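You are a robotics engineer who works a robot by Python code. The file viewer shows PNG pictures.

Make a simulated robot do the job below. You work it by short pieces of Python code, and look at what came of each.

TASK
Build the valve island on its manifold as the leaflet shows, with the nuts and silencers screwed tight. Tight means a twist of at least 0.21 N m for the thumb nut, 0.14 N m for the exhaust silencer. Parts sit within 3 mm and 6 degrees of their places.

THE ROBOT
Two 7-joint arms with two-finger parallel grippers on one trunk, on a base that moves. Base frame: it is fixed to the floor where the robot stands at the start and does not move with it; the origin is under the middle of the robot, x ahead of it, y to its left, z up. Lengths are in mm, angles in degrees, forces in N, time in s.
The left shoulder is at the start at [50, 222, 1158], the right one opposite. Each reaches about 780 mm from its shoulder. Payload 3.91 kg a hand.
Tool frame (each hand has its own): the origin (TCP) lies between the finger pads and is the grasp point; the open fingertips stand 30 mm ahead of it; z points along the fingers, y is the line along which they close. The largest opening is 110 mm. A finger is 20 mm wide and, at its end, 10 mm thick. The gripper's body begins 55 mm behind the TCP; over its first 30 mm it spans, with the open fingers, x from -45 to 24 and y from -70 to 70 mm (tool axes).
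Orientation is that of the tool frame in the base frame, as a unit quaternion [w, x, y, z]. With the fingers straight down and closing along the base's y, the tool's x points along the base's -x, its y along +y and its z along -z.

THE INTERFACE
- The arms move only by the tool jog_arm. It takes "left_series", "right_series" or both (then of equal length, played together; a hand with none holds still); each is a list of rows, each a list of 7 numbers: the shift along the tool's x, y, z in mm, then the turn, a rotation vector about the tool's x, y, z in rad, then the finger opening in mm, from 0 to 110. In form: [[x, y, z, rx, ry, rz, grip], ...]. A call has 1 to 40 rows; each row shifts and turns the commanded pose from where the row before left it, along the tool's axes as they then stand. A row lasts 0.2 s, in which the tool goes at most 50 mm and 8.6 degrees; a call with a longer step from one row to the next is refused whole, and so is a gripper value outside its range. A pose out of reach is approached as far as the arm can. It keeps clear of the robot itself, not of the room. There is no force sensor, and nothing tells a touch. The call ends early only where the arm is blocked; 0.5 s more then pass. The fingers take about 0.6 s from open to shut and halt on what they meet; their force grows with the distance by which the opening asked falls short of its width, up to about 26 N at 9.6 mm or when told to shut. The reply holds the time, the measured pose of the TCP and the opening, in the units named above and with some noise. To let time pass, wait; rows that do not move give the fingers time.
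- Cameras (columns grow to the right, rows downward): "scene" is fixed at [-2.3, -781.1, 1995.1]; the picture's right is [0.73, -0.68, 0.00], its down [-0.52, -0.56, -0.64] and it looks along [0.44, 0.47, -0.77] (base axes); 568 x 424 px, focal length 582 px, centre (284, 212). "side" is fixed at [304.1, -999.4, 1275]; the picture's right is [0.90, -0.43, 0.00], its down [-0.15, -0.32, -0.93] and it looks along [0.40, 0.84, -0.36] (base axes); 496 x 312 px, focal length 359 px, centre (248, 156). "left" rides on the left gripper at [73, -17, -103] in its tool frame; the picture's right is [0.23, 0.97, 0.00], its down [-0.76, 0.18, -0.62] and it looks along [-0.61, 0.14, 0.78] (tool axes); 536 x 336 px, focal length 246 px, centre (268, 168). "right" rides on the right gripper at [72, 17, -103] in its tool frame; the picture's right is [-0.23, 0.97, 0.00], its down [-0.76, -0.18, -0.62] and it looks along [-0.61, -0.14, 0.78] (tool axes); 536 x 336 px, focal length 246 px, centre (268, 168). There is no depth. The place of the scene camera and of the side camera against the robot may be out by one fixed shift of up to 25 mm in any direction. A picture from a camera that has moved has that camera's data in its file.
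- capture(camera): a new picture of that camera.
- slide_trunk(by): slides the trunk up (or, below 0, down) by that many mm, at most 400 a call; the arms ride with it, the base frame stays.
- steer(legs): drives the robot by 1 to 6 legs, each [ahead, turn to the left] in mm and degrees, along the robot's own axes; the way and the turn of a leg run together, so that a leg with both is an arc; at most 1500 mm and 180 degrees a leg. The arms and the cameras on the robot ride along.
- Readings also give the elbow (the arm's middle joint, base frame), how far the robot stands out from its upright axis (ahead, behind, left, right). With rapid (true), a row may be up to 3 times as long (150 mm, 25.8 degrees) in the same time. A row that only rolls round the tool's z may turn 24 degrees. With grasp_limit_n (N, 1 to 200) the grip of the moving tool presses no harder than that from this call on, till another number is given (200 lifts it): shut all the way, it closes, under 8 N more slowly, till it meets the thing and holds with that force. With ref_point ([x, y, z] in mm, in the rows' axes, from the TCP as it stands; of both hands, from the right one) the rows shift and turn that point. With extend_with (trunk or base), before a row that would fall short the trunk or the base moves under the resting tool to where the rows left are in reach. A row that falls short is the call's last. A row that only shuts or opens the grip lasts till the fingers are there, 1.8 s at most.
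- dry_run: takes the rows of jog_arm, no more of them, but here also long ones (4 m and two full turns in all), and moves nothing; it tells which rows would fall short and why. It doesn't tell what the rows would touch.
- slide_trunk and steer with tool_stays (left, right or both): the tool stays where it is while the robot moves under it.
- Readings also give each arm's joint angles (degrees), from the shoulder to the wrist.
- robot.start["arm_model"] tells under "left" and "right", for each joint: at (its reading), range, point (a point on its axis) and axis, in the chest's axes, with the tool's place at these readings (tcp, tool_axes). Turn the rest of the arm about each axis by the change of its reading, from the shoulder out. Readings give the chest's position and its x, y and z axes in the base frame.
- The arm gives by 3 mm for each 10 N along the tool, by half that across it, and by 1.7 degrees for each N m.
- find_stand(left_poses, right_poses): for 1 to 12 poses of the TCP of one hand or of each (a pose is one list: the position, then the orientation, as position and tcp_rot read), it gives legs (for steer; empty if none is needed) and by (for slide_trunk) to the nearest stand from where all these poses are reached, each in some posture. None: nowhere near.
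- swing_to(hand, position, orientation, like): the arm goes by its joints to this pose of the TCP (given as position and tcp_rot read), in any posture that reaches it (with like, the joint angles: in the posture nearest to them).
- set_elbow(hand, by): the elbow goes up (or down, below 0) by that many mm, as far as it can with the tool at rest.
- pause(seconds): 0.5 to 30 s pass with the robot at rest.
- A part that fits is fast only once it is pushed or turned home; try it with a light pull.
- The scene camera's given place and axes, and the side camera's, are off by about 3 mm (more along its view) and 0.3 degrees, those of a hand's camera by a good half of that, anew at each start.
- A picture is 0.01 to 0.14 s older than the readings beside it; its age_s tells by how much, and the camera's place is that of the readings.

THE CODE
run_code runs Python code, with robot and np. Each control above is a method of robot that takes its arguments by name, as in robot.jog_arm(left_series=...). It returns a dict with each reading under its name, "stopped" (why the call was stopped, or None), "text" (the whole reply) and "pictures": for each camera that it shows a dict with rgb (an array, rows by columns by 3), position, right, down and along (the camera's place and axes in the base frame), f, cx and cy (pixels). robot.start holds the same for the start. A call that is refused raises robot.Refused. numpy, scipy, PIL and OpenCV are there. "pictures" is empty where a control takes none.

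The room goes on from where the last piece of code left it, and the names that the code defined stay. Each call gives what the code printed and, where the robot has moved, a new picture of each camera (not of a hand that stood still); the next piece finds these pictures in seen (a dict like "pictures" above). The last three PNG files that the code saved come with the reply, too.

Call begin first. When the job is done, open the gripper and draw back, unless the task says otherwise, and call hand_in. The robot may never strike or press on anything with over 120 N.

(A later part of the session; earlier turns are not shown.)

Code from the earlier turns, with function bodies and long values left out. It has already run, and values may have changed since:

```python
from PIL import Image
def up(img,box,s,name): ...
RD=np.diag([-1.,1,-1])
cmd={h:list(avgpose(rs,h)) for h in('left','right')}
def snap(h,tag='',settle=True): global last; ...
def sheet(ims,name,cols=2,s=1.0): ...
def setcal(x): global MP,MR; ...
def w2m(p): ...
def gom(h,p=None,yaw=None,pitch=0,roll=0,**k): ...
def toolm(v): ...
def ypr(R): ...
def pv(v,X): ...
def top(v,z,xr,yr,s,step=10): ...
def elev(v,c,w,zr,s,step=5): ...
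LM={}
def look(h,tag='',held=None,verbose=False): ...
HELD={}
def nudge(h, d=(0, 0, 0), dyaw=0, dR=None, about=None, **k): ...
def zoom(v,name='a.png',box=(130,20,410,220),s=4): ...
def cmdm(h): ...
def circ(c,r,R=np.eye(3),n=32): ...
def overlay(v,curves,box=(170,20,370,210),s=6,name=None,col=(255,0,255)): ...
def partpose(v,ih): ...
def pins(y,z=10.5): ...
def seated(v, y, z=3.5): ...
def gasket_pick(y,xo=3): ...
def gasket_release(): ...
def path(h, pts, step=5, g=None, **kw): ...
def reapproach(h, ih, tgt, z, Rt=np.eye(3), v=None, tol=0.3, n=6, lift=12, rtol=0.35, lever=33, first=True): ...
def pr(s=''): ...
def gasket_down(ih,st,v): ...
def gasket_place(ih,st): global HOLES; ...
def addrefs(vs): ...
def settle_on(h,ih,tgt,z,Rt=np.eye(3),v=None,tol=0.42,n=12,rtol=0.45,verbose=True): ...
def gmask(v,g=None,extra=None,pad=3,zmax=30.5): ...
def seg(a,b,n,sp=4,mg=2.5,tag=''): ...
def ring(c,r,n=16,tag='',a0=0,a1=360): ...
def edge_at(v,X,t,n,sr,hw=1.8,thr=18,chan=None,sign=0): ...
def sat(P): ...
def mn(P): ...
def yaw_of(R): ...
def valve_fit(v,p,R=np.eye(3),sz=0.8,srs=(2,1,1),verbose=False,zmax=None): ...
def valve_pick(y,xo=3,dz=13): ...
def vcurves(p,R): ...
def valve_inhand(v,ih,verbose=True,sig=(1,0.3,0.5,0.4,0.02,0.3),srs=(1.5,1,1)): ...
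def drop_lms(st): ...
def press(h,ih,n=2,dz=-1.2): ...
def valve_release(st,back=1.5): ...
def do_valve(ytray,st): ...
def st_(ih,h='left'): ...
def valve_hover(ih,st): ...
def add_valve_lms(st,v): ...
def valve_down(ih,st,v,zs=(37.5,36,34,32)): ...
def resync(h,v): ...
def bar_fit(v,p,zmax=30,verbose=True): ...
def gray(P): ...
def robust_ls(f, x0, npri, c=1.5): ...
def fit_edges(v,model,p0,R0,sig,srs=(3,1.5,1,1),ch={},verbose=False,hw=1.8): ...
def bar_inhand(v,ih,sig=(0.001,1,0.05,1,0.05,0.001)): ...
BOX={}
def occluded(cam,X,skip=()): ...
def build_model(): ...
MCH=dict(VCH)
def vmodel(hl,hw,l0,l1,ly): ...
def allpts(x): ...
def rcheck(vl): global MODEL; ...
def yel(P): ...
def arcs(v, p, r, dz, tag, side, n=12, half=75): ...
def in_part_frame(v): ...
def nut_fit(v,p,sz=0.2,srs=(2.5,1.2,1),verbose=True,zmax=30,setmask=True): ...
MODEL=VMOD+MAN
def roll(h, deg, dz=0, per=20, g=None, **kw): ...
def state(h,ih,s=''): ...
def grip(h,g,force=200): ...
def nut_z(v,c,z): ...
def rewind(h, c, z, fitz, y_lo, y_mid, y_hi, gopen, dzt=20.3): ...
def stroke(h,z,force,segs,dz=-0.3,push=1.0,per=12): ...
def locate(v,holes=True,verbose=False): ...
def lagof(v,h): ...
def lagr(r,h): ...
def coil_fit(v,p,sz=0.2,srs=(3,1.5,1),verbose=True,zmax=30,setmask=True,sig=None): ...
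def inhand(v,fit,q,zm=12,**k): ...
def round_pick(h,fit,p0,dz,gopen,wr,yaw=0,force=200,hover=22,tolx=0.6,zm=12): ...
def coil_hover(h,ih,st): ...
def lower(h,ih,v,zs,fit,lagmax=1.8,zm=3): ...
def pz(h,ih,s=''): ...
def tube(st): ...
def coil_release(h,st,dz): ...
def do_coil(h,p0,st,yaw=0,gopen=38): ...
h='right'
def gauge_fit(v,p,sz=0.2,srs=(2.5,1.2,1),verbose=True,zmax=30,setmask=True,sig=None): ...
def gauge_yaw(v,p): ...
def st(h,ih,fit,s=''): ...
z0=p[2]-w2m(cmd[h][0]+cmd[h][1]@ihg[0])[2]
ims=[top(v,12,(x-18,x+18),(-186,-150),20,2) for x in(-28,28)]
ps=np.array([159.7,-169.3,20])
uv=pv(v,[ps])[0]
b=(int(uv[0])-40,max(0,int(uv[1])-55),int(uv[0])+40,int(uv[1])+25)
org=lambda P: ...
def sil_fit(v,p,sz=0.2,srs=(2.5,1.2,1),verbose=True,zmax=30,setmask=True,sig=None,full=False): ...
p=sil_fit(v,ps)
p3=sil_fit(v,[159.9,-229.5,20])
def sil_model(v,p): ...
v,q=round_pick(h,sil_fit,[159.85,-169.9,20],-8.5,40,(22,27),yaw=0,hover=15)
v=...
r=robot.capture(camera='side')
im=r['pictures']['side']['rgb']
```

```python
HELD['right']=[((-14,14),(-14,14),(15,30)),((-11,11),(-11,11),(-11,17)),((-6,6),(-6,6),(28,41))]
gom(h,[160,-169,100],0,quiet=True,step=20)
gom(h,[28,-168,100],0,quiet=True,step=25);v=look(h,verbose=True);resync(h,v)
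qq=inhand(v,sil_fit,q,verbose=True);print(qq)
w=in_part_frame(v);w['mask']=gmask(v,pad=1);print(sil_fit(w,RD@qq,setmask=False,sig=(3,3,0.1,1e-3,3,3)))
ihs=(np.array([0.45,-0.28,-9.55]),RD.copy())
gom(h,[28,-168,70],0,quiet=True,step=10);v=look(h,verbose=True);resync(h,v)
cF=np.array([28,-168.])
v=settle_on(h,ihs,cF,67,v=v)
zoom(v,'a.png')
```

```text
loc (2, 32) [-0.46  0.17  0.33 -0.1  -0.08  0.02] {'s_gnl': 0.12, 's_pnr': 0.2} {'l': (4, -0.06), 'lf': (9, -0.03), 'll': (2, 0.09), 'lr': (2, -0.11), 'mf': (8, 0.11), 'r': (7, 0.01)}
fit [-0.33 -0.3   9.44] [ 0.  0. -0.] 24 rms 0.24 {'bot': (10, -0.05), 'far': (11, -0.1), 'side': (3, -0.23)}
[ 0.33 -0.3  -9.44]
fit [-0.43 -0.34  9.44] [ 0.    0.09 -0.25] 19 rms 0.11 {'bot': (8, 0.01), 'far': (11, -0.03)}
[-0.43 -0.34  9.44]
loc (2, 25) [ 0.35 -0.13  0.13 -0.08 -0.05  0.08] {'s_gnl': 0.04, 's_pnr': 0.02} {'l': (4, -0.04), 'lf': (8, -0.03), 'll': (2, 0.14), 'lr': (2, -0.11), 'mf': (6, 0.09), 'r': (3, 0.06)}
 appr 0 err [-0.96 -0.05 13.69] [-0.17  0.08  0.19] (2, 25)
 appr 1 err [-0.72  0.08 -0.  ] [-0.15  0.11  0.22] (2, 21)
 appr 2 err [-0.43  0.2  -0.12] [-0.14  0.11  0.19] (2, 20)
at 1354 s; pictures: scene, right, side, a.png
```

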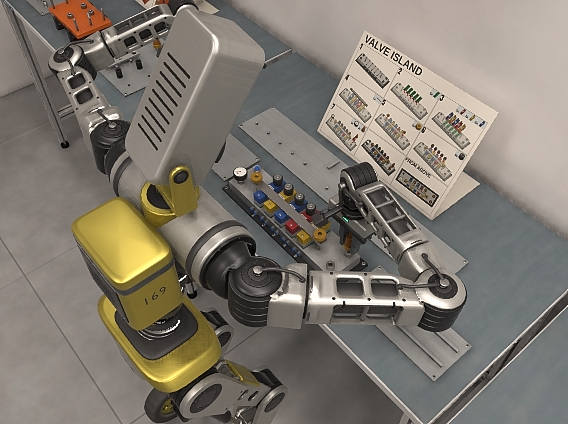

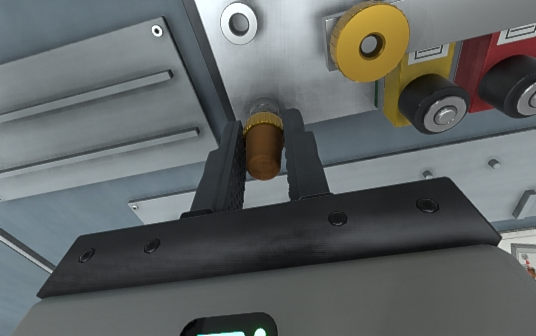

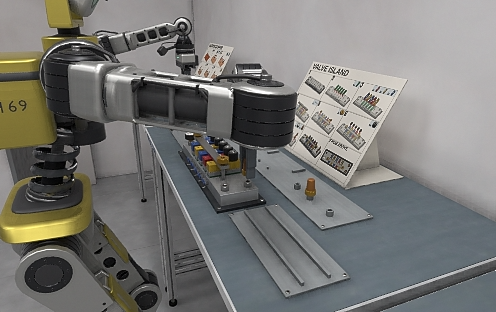

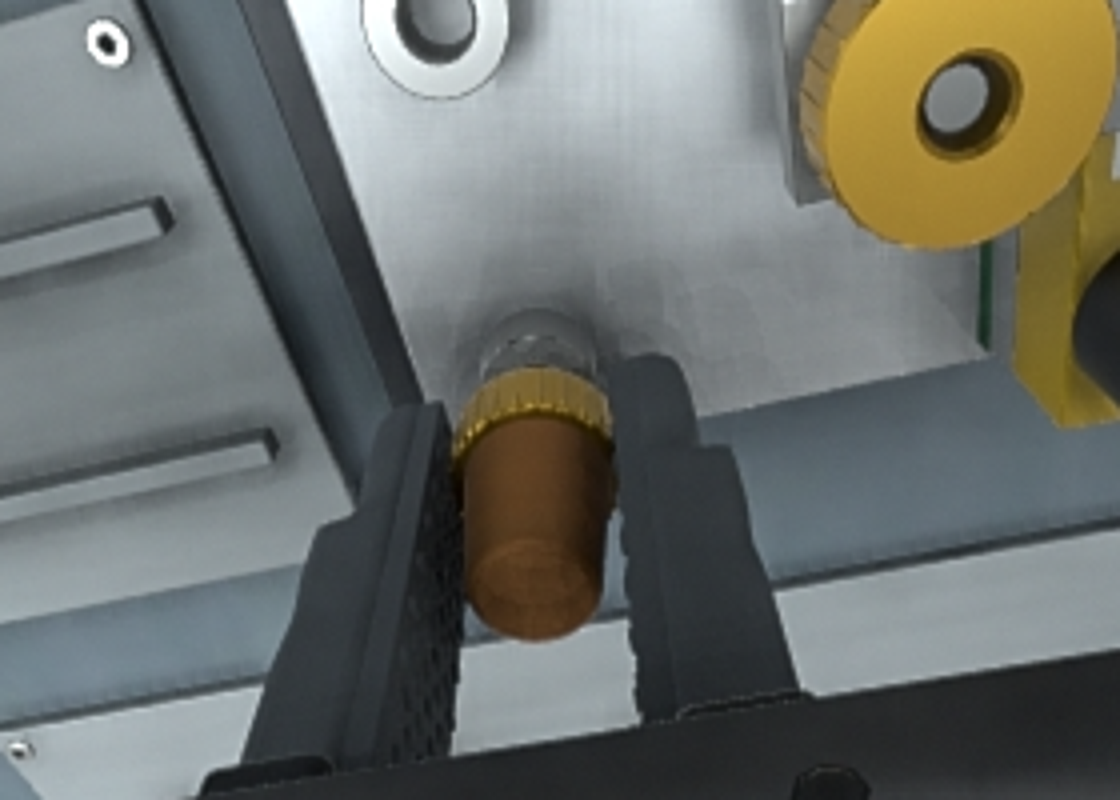

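```python
overlay(v,[circ([-28,-168,12],5.3),circ([-28,-168,12],9.8),circ([28,-168,0],9.8),circ([-14,-114,57.3],14)],(200,0,420,140),8,'a.png')
for k in range(9):
    if k==0:
        z0=partpose(v,ihs)[0][2]-w2m(cmd[h][0]+cmd[h][1]@ihs[0])[2]
    nudge(h,[0,0,-3 if k==0 else -1.6],step=2);v,p=st(h,ihs,sil_fit,k)
    lag=partpose(v,ihs)[0][2]-w2m(cmd[h][0]+cmd[h][1]@ihs[0])[2]-z0
    if lag>1.3:break
print(lag);zoom(v,'b.png')
```

```text
0 part [  27.47 -167.93   63.84] [-0.19  0.1   0.23] cmd [  28.42 -168.04   64.  ] slip [ 0.01  0.05 -0.07] 23.7
1 part [  27.6  -167.59   62.26] [-0.17  0.13  0.22] cmd [  28.42 -168.04   62.4 ] slip [ 0.02  0.09 -0.19] 23.7
2 part [  27.24 -167.04   61.22] [-0.19  0.12  0.26] cmd [  28.42 -168.04   60.8 ] slip [ 0.08  0.08 -0.3 ] 23.7
3 part [  28.01 -167.7    59.79] [-0.24  0.11  0.25] cmd [  28.42 -168.04   59.2 ] slip [ 0.02  0.09 -0.21] 23.7
4 part [  27.92 -168.21   58.63] [-0.24  0.09  0.19] cmd [  28.42 -168.04   57.6 ] slip [ 0.02  0.09 -0.22] 23.7
5 part [  27.41 -167.46   55.62] [-0.21  0.08  0.19] cmd [  28.42 -168.04   56.  ] slip [-0.09  0.03 -0.04] 23.7
6 part [  28.   -168.27   54.67] [-0.18  0.06  0.01] cmd [  28.42 -168.04   54.4 ] slip [-0.11  0.03 -0.01] 23.7
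7 part [  28.09 -167.97   54.07] [-0.2  -0.01  0.11] cmd [  28.42 -168.04   52.8 ] slip [-0.11  0.05  0.01] 23.7
1.4054927539969029
at 1362 s; pictures: scene, right, side, a.png, b.png
```

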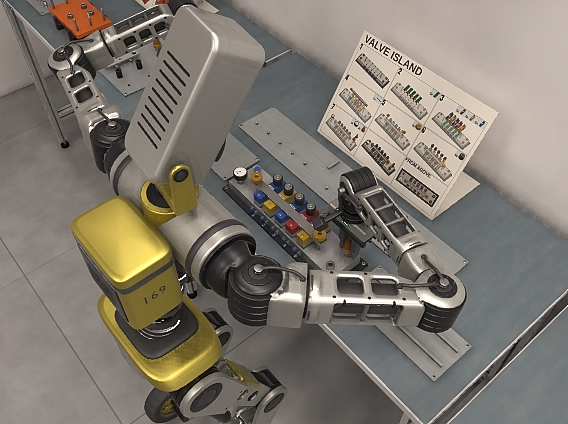

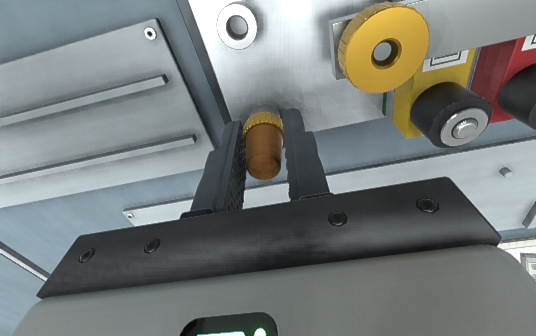

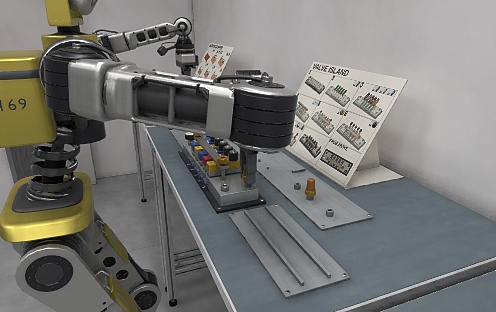

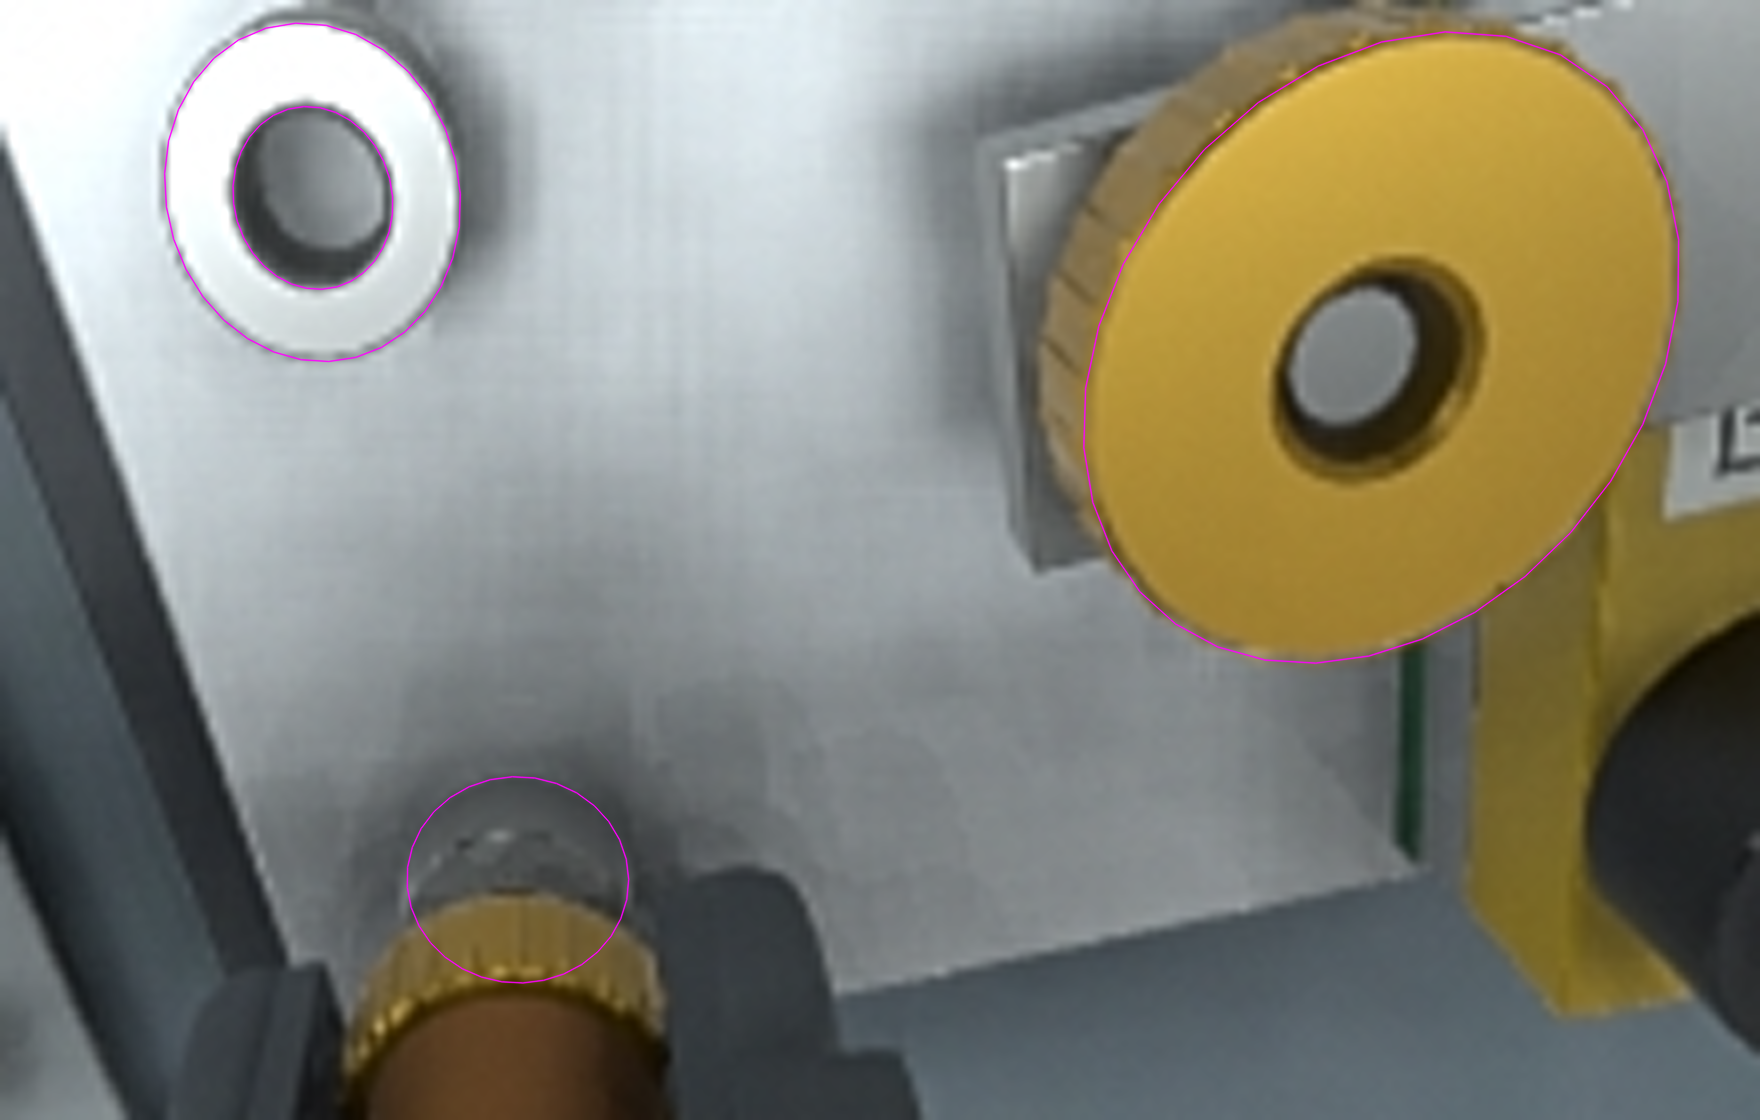

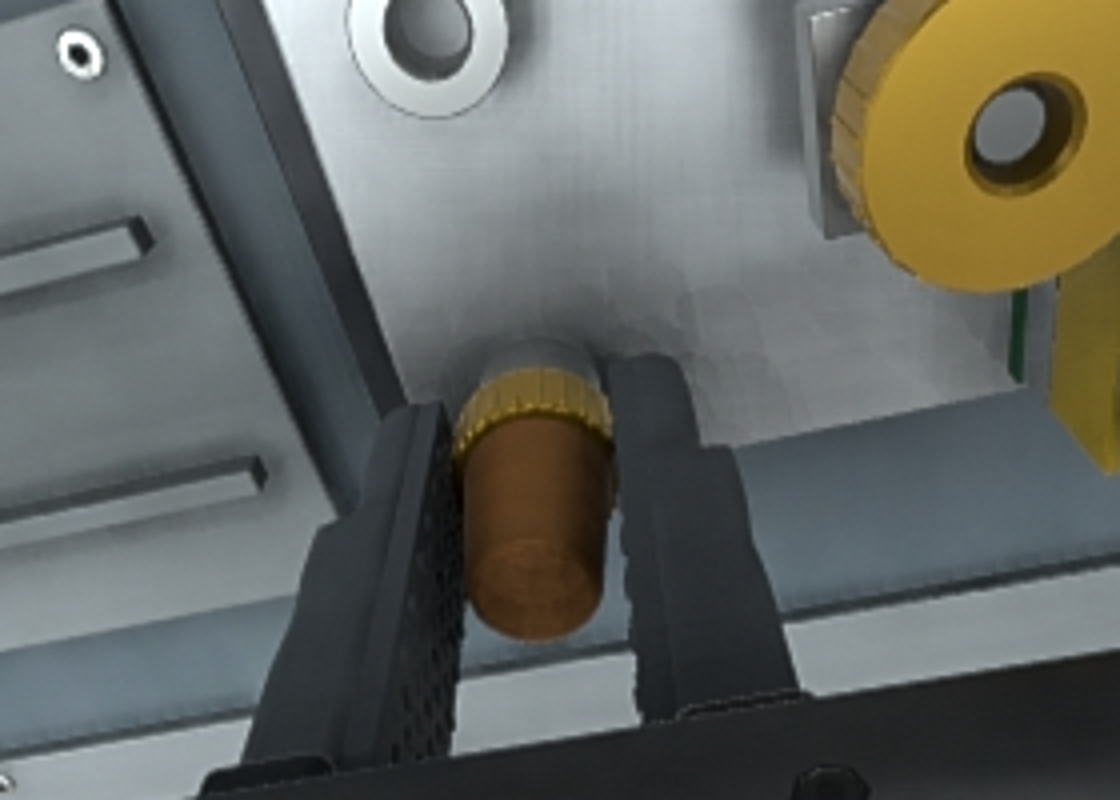

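```python
ihs=(np.array([0.35,-0.24,-9.55]),RD.copy())
grip(h,0,12)
v=state(h,ihs,'start')
for k in range(5):
    roll(h,-45,dz=-0.15,per=12);v=state(h,ihs,k)
zoom(v,'a.png')
```

```text
start part [  28.07 -167.98   54.08] cmd z 52.80 yaw -0.21 cmd 0.00 lag -0.21 tilt [-0.09  0.08] g 24.0 q7 -104.1 (1, 15)
0 part [  27.69 -167.61   53.76] cmd z 52.65 yaw -45.07 cmd -45.00 lag -0.07 tilt [-0.21  0.03] g 24.0 q7 -59.6 (1, 12)
1 part [  27.76 -167.04   54.18] cmd z 52.50 yaw -90.33 cmd -90.00 lag -0.33 tilt [-0.11 -0.18] g 24.0 q7 -14.2 (0, 12)
2 part [  28.   -167.95   53.43] cmd z 52.35 yaw -135.48 cmd -135.00 lag -0.48 tilt [ 0.07 -0.25] g 24.0 q7 30.9 (1, 27)
3 part [  27.66 -167.55   52.56] cmd z 52.20 yaw 179.62 cmd 180.00 lag -0.38 tilt [ 0.13 -0.13] g 24.0 q7 75.6 (1, 22)
4 part [  28.4  -167.6    52.71] cmd z 52.05 yaw 134.63 cmd 135.00 lag -0.37 tilt [ 0.2  -0.16] g 24.0 q7 120.0 (0, 4)
at 1371 s; pictures: scene, right, side, a.png
```

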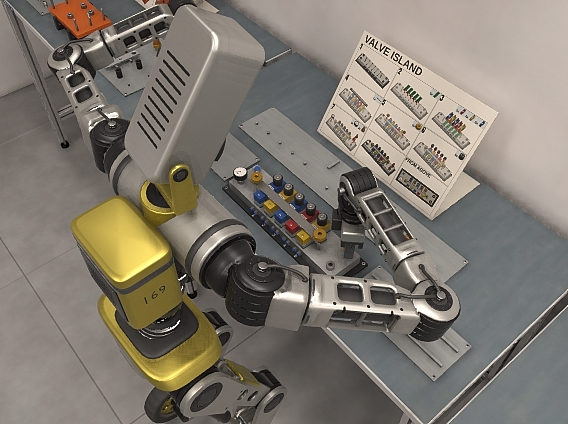

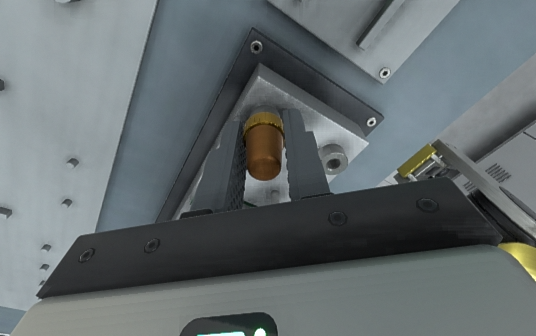

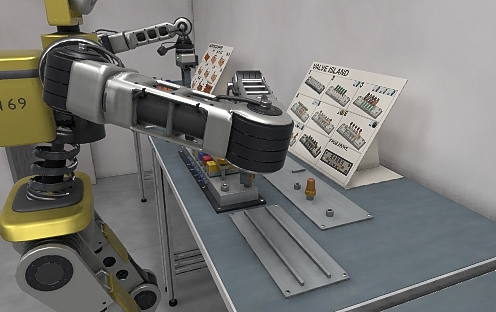

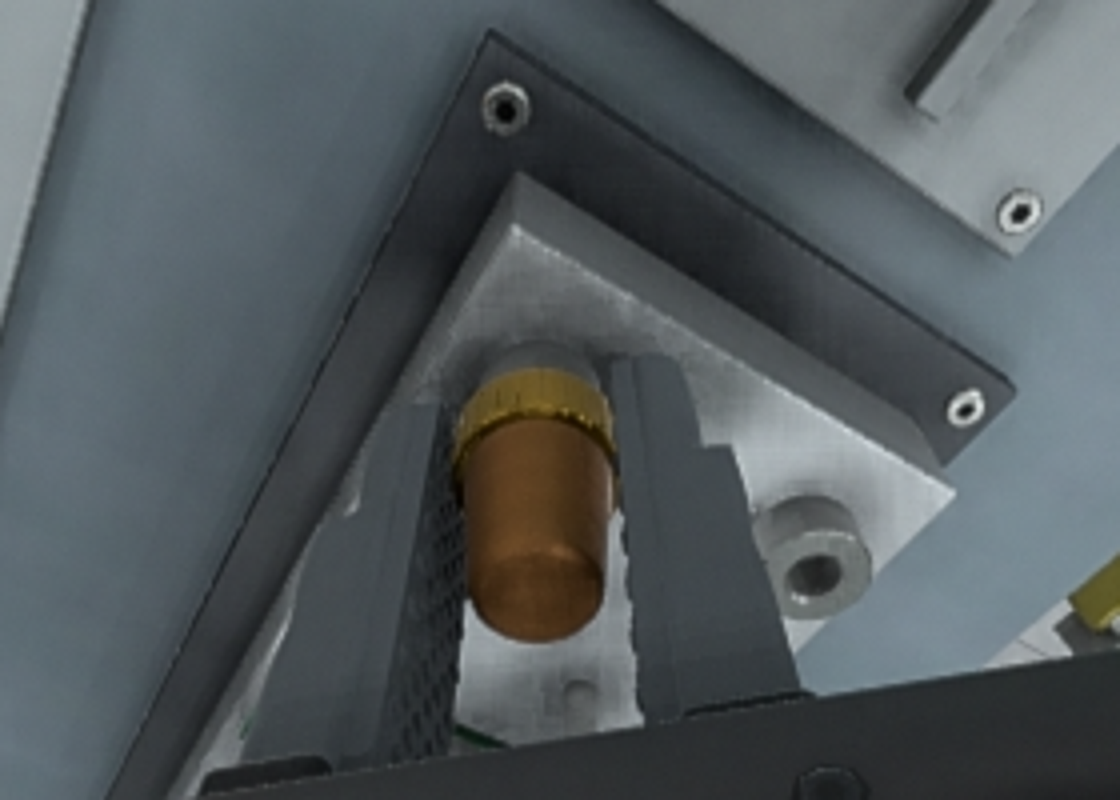

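```python
def sil_z(v,c,z):
    return sil_fit(v,np.array([c[0],c[1],z]),sig=(0.02,0.3,3,1e-3,1e-3,1e-3),srs=(2,1.2,1),verbose=False)
def sstroke(h,z,force,segs,push=1.0,pitch=1.0,per=12):
    grip(h,0,force);nudge(h,[0,0,-push]);out=[]
    for a in segs:
        r=roll(h,-a,dz=-pitch*a/360,per=per);v=look(h)
        print('  yaw %.1f lag %.2f g %.1f q7 %.0f tool'%(ypr(cmdm(h)[1])[0],lagr(r,h),v['g'],v['q'][6]),toolm(v)[0],'cmd z %.2f'%cmdm(h)[0][2],v['nlm'])
    return v
z,v=rewind(h,cF,53,sil_z,-225,0,58,34,dzt=-9.3);zoom(v,'a.png')
v=sstroke(h,z,10,[58,60,60,60,50])
z,v=rewind(h,cF,z-1,sil_z,-230,0,58,34,dzt=-9.3);zoom(v,'b.png')
```

```text
free: part [  28.01 -167.36   54.5 ] tool off [ 1.18  1.44 -0.35] (1, 15)
  yaw -0.0 lag -0.33 g 24.2 q7 -104 tool [  27.56 -168.17   43.72] cmd z 41.69 (1, 15)
  yaw -60.0 lag -0.40 g 24.2 q7 -44 tool [  28.01 -167.36   43.55] cmd z 41.52 (1, 10)
  yaw -120.0 lag -0.34 g 24.2 q7 15 tool [  28.06 -168.44   43.64] cmd z 41.36 (1, 21)
  yaw -180.0 lag -0.33 g 24.2 q7 76 tool [  27.35 -167.82   42.75] cmd z 41.19 (1, 23)
  yaw 130.0 lag -0.29 g 24.2 q7 125 tool [  27.66 -166.57   43.05] cmd z 41.05 (0, 4)
free: part [  28.   -168.29   50.88] tool off [-1.23 -0.74  1.24] (1, 9)
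at 1393 s; pictures: scene, right, side, a.png, b.png
```

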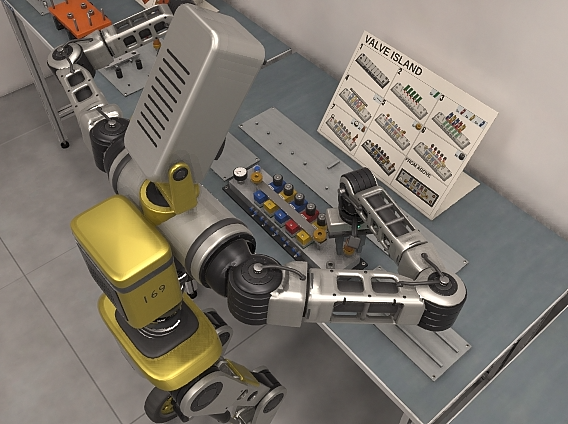

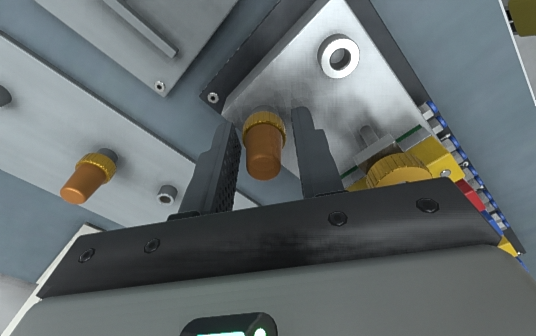

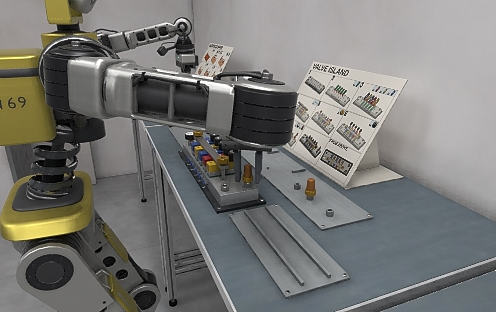

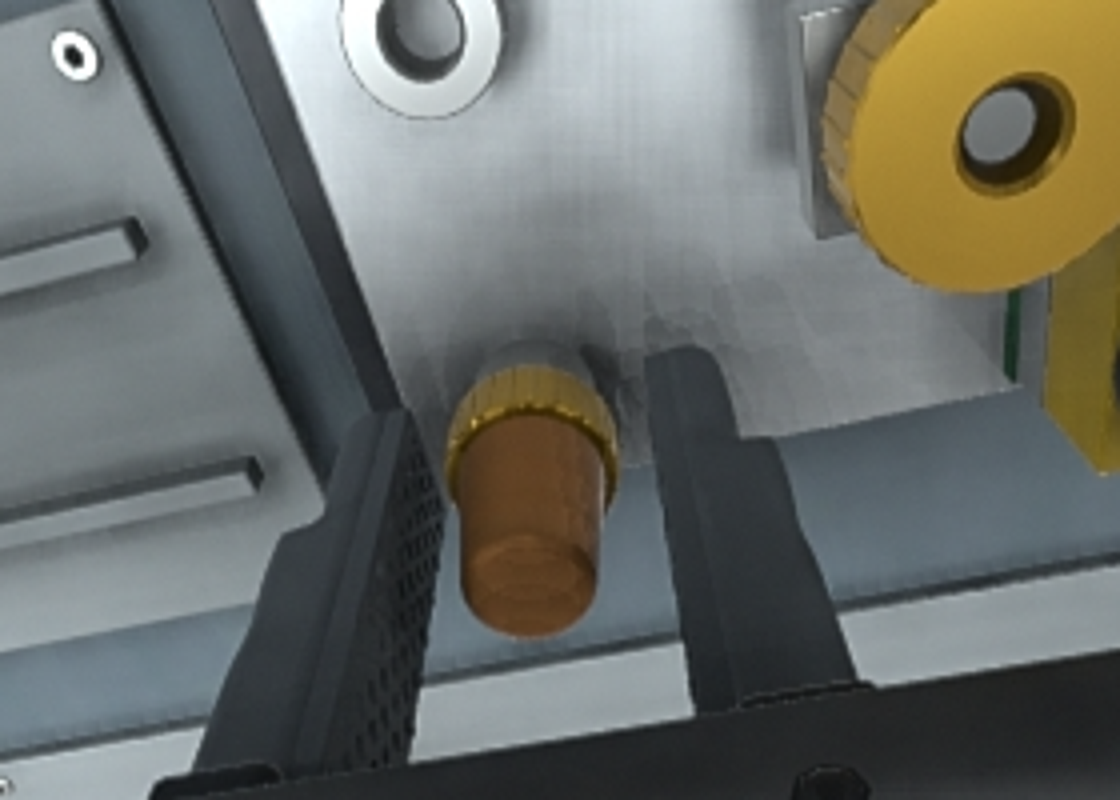

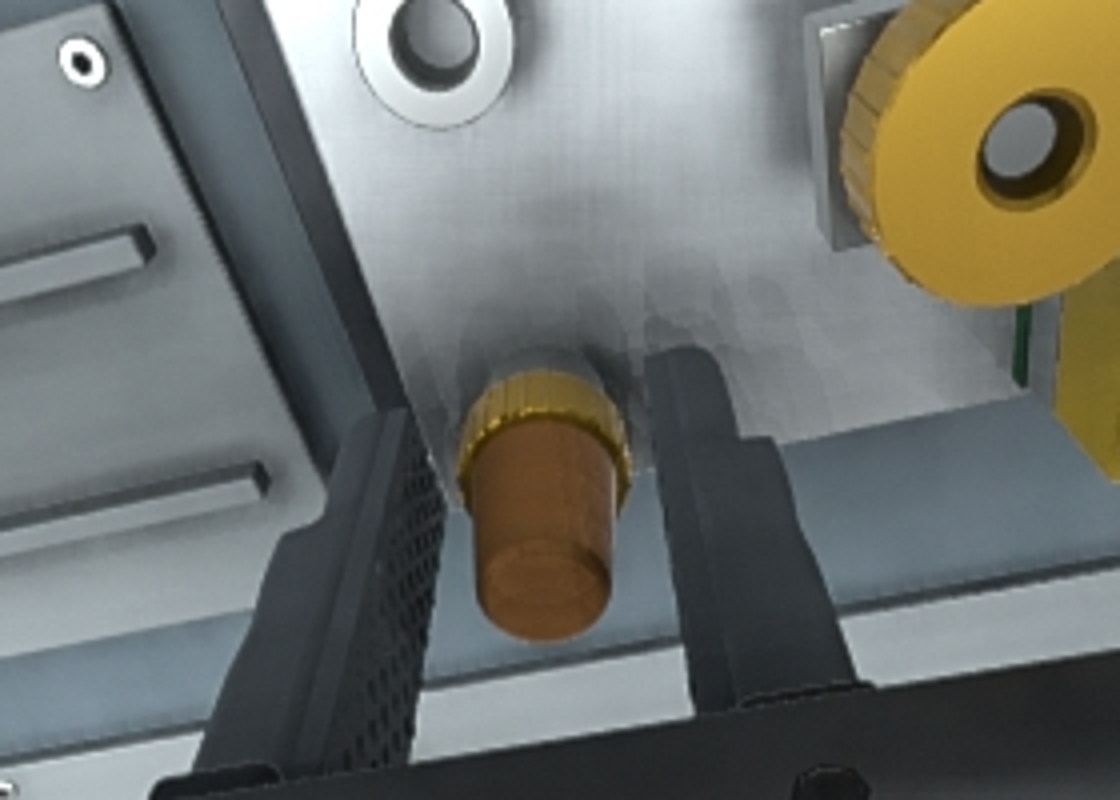

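```python
from collections import Counter
print(Counter(m[3] for m in MODEL))
for k in LM:print(k,{a:(b if a!='keys' else len(b)) for a,b in LM[k].items() if not isinstance(b,list) or a=='X'} if isinstance(LM[k],dict) else type(LM[k]))
```

```text
Counter({'r': 95, 'l': 95, 'mn': 46, 'mf': 46, 'lr': 30, 'll': 30, 'near': 20, 'far': 20, 'ln': 20, 'lf': 20})
s_mnr {'X': array([ -52.07, -197.16,  -25.62]), 'r': 5, 'amax': 35}
s_gnl {'X': array([ -33.02, -228.74,  -28.19]), 'r': 5, 'amax': 35}
s_gfl {'X': array([  73.16, -228.94,  -28.95]), 'r': 5, 'amax': 35}
s_mnl {'X': array([-52.24, 196.83, -26.38]), 'r': 5, 'amax': 35}
s_vnr {'X': array([-33.78, 228.08, -28.1 ]), 'r': 5, 'amax': 35}
s_vfr {'X': array([ 72.97, 229.54, -29.99]), 'r': 5, 'amax': 35}
s_pnr {'X': array([ 122.24, -342.89,  -29.67]), 'r': 5, 'amax': 35}
s_pnl {'X': array([121.59, 363.42, -29.89]), 'r': 5, 'amax': 35}
p1 {'X': array([145.14, -29.55, -24.86]), 'r': 5, 'amax': 14}
p2 {'X': array([145.53,  30.28, -25.89]), 'r': 5, 'amax': 14}
p5 {'X': array([160.  , 236.72, -25.81]), 'r': 5, 'amax': 14}
p6 {'X': array([160.18, 288.59, -25.76]), 'r': 5, 'amax': 14}
p7 {'X': array([159.69, 340.98, -25.92]), 'r': 5, 'amax': 14}
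portNR {'X': array([ -28., -168.,   12.]), 'r': 11, 'amax': 15}
portFR {'X': array([  28., -168.,   12.]), 'r': 11, 'amax': 15}
portG {'X': array([-24., 168.,  12.]), 'r': 11, 'amax': 15}
plug {'X': array([ 27., 167.,  15.]), 'r': 9, 'amax': 15}
fit0 {'X': array([-54.,  80., -10.]), 'r': 7, 'amax': 12}
fit1 {'X': array([-54.,  40., -10.]), 'r': 7, 'amax': 12}
fit2 {'X': array([-54.,   0., -10.]), 'r': 7, 'amax': 12}
fit3 {'X': array([-54., -40., -10.]), 'r': 7, 'amax': 12}
fit4 {'X': array([-54., -80., -10.]), 'r': 7, 'amax': 12}
at 1393 s; pictures: none, as the robot has not moved
```

```python
BOX['nutR']=([-28,-128,42],[0,-100,56.6])
MODEL_OLD=list(MODEL)
MODEL+=ring([-28,-168,12],5.4,16,'pNR')+ring([-14,-114,57.0],13.95,14,'nutR',-60,110)
MCH['pNR']=dict(chan=gray,sign=1,hw=0.8);MCH['nutR']=dict(chan=yel,sign=-1,hw=1.0)
roll(h,-58)
for k in range(3):
    v=look(h,verbose=True);print(toolm(v)[0],sil_z(v,cF,52))
overlay(v,[circ([-28,-168,12],5.4),circ([-28,-168,12],9.8),circ([28,-168,0],9.8),circ([-14,-114,57.0],13.95),np.array([[-45,-190,0],[45,-190,0],[45,-100,0.]])],(200,0,440,190),7,'a.png')
```

```text
loc (1, 44) [ 0.52 -0.17 -0.26 -0.04  0.11 -0.04] {'s_gnl': 0.14} {'l': (2, -0.03), 'lf': (4, -0.01), 'lr': (1, -0.21), 'mf': (4, 0.1), 'nutR': (14, 0.02), 'pNR': (16, 0.08), 'r': (3, 0.09)}
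[  28.38 -168.04   41.65] [  28.   -168.06   51.97]
loc (1, 44) [ 0.55 -0.19 -0.24 -0.07  0.11 -0.07] {'s_gnl': 0.18} {'l': (2, -0.02), 'lf': (4, -0.0), 'lr': (1, -0.2), 'mf': (4, 0.08), 'nutR': (14, 0.03), 'pNR': (16, 0.09), 'r': (3, 0.1)}
[  28.34 -168.02   41.6 ] [  28.   -168.09   51.98]
loc (1, 44) [ 0.5  -0.17 -0.3  -0.06  0.1  -0.05] {'s_gnl': 0.16} {'l': (2, -0.03), 'lf': (4, 0.0), 'lr': (1, -0.2), 'mf': (4, 0.06), 'nutR': (14, 0.03), 'pNR': (16, 0.09), 'r': (3, 0.1)}
[  28.35 -167.97   41.6 ] [  28.   -168.06   51.97]
at 1396 s; pictures: scene, right, side, a.png
```

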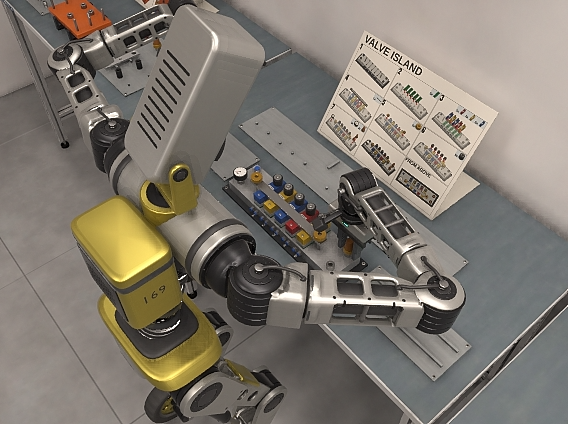

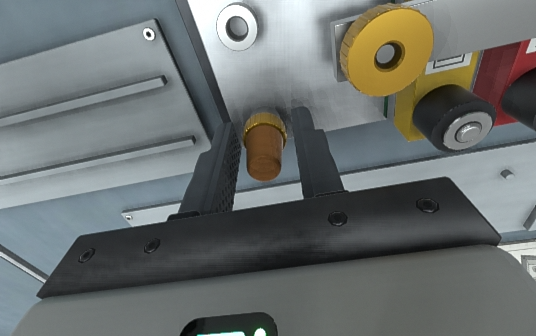

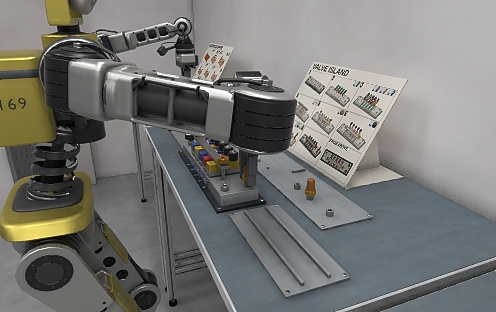

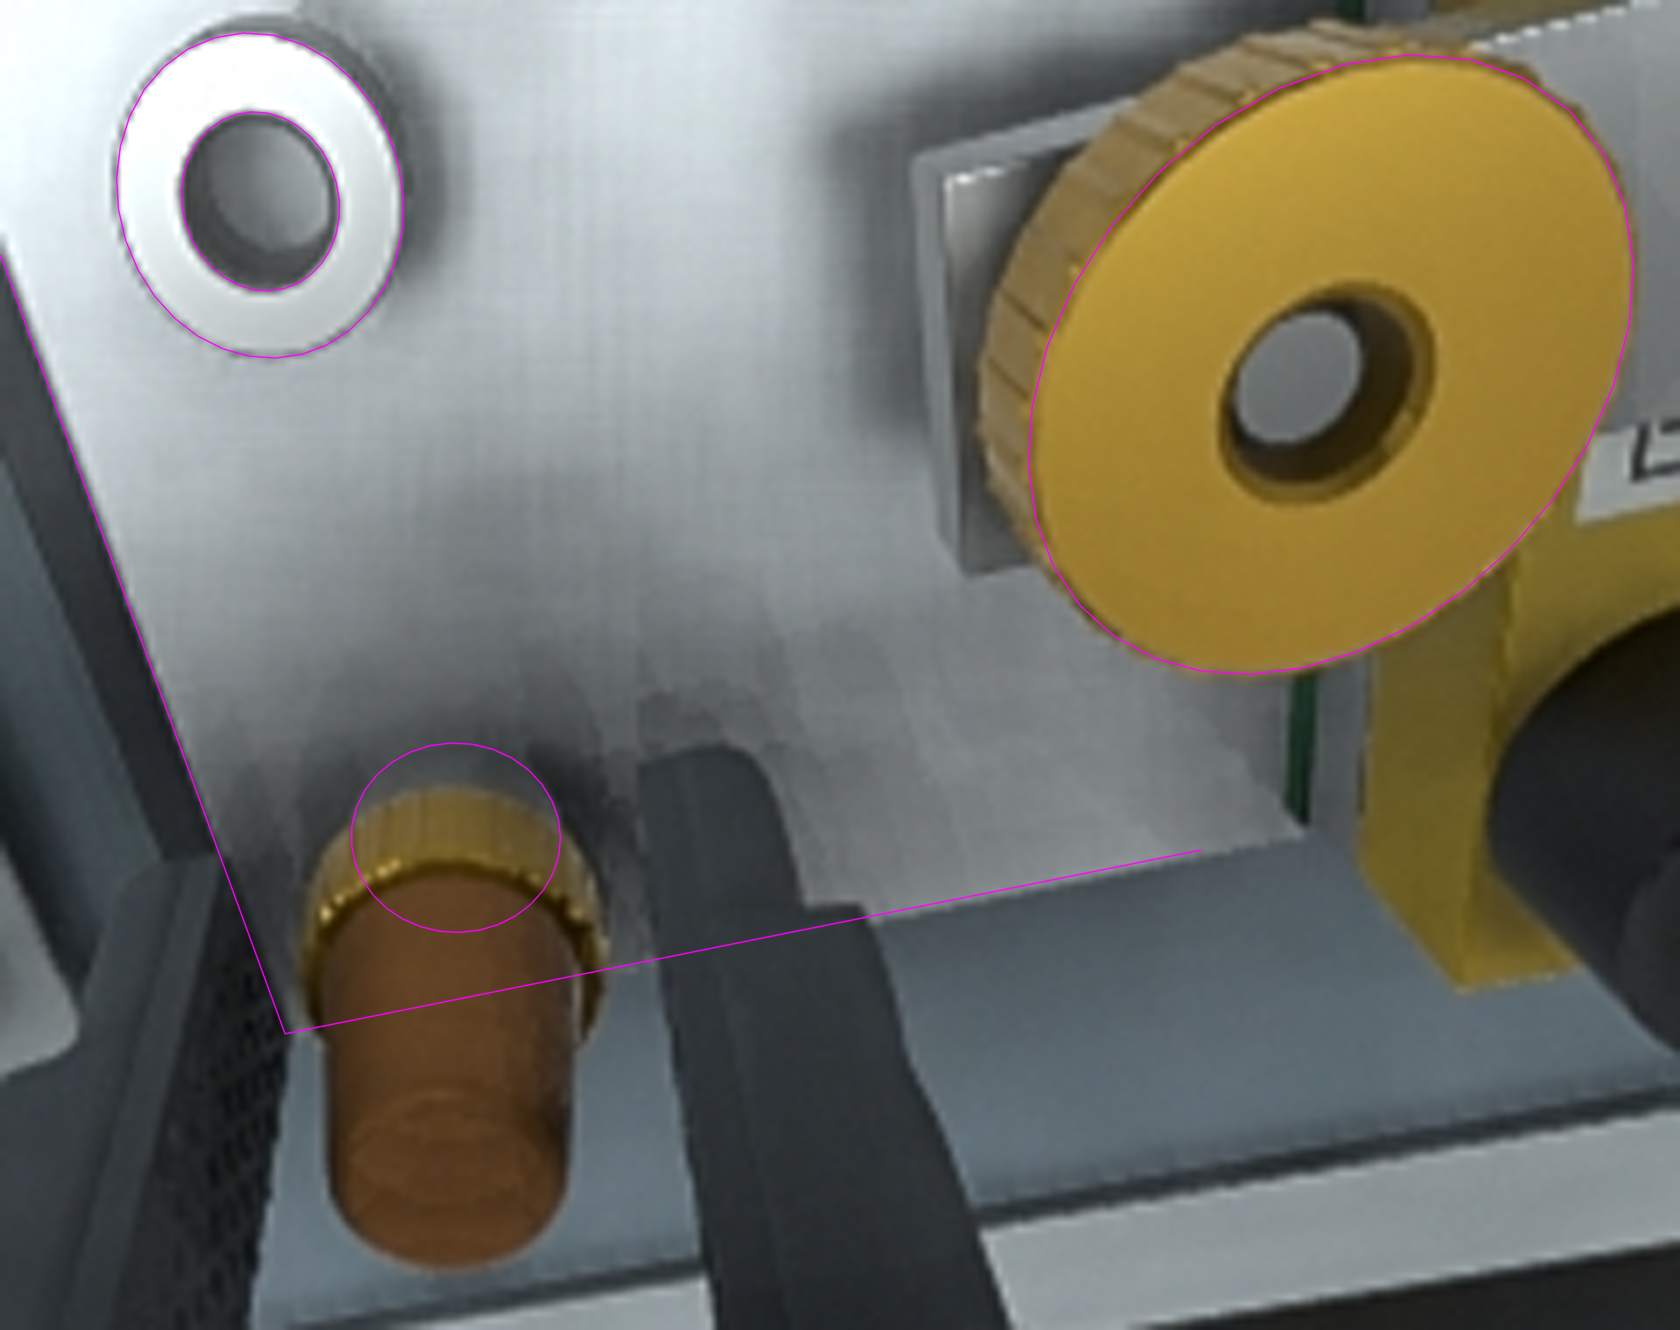

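```python
resync(h,v);nudge(h,[-0.3,0,1.0]);roll(h,58)
v=sstroke(h,52,10,[58,60,60,60,50],pitch=1.35)
z,v=rewind(h,cF,51,sil_z,-230,0,58,34,dzt=-9.3)
v=sstroke(h,z,10,[58,48,48,48,48,38],pitch=1.35)
z,v=rewind(h,cF,z-1,sil_z,-230,0,58,34,dzt=-9.3);zoom(v,'a.png')
```

```text
yaw -0.0 lag -0.44 g 24.1 q7 -104 tool [  27.99 -167.9    42.51] cmd z 41.38 (1, 44)
  yaw -60.0 lag -0.30 g 24.1 q7 -44 tool [  27.96 -168.14   42.01] cmd z 41.16 (1, 34)
  yaw -120.0 lag -0.34 g 24.1 q7 15 tool [  28.17 -168.28   42.43] cmd z 40.93 (1, 24)
  yaw -180.0 lag -0.10 g 24.1 q7 75 tool [  27.67 -167.93   41.55] cmd z 40.71 (1, 21)
  yaw 130.0 lag -0.19 g 24.1 q7 125 tool [  28.23 -168.15   41.36] cmd z 40.52 (0, 10)
free: part [  28.   -168.05   50.92] tool off [ 0.21 -0.17  0.41] (1, 44)
  yaw 0.0 lag -0.22 g 24.0 q7 -104 tool [  28.   -167.91   41.46] cmd z 38.89 (1, 44)
  yaw -48.0 lag -0.09 g 24.0 q7 -56 tool [  28.13 -167.86   41.29] cmd z 38.71 (1, 36)
  yaw -96.0 lag -0.20 g 24.4 q7 -8 tool [  28.19 -167.84   41.08] cmd z 38.53 (1, 38)
  yaw -144.0 lag -0.28 g 24.4 q7 39 tool [  28.32 -168.34   41.25] cmd z 38.35 (1, 33)
  yaw 168.0 lag -0.17 g 24.4 q7 87 tool [  27.87 -167.85   40.74] cmd z 38.17 (1, 26)
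  yaw 130.0 lag 0.07 g 23.9 q7 124 tool [  27.37 -167.7    39.95] cmd z 38.03 (0, 10)
free: part [  28.   -168.05   49.97] tool off [-0.23  0.46 -0.59] (1, 42)
at 1430 s; pictures: scene, right, side, a.png
```

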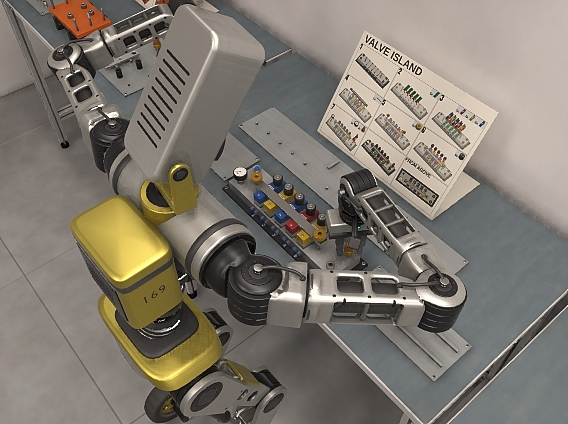

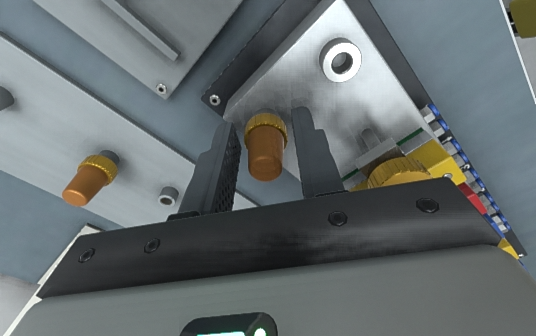

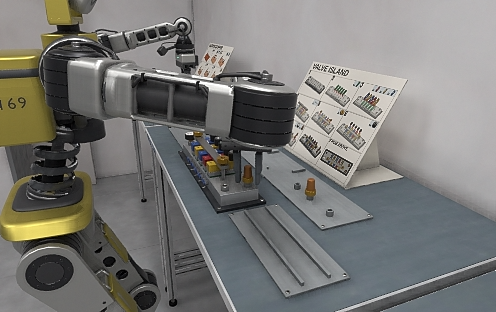

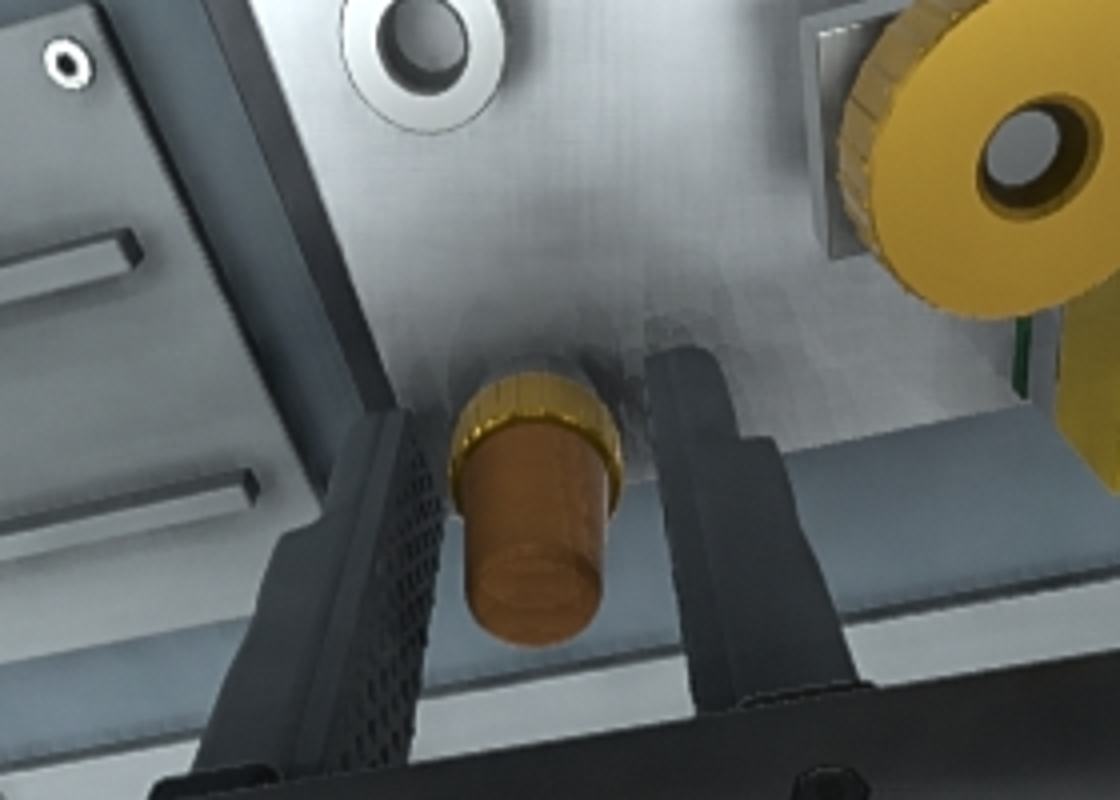

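```python
def tighten(h,n,step=9,push=0.8):
    grip(h,0,200);r=nudge(h,[0,0,-push]);print('start lag %.2f'%lagr(r,h));out=[]
    for k in range(n):
        r=roll(h,-step,dz=-0.02,per=5);v=snap(h)
        l2=(ypr(MR.T@v['R'])[0]-ypr(cmdm(h)[1])[0]+180)%360-180
        out.append((round(ypr(cmdm(h)[1])[0]),round(float(lagr(r,h)+l2)/2,2),v['g']))
    print(out);return v
v=tighten(h,12);zoom(v,'a.png')
```

```text
start lag 0.12
[(49, -0.08, 23.5), (40, 0.43, 23.5), (31, 0.17, 23.5), (22, 0.21, 23.8), (13, 0.27, 23.8), (4, 0.26, 23.9), (-5, -0.04, 23.8), (-14, 0.21, 23.6), (-23, 0.1, 23.8), (-32, 0.29, 23.9), (-41, 0.3, 24.0), (-50, 0.12, 23.7)]
at 1445 s; pictures: scene, right, side, a.png
```

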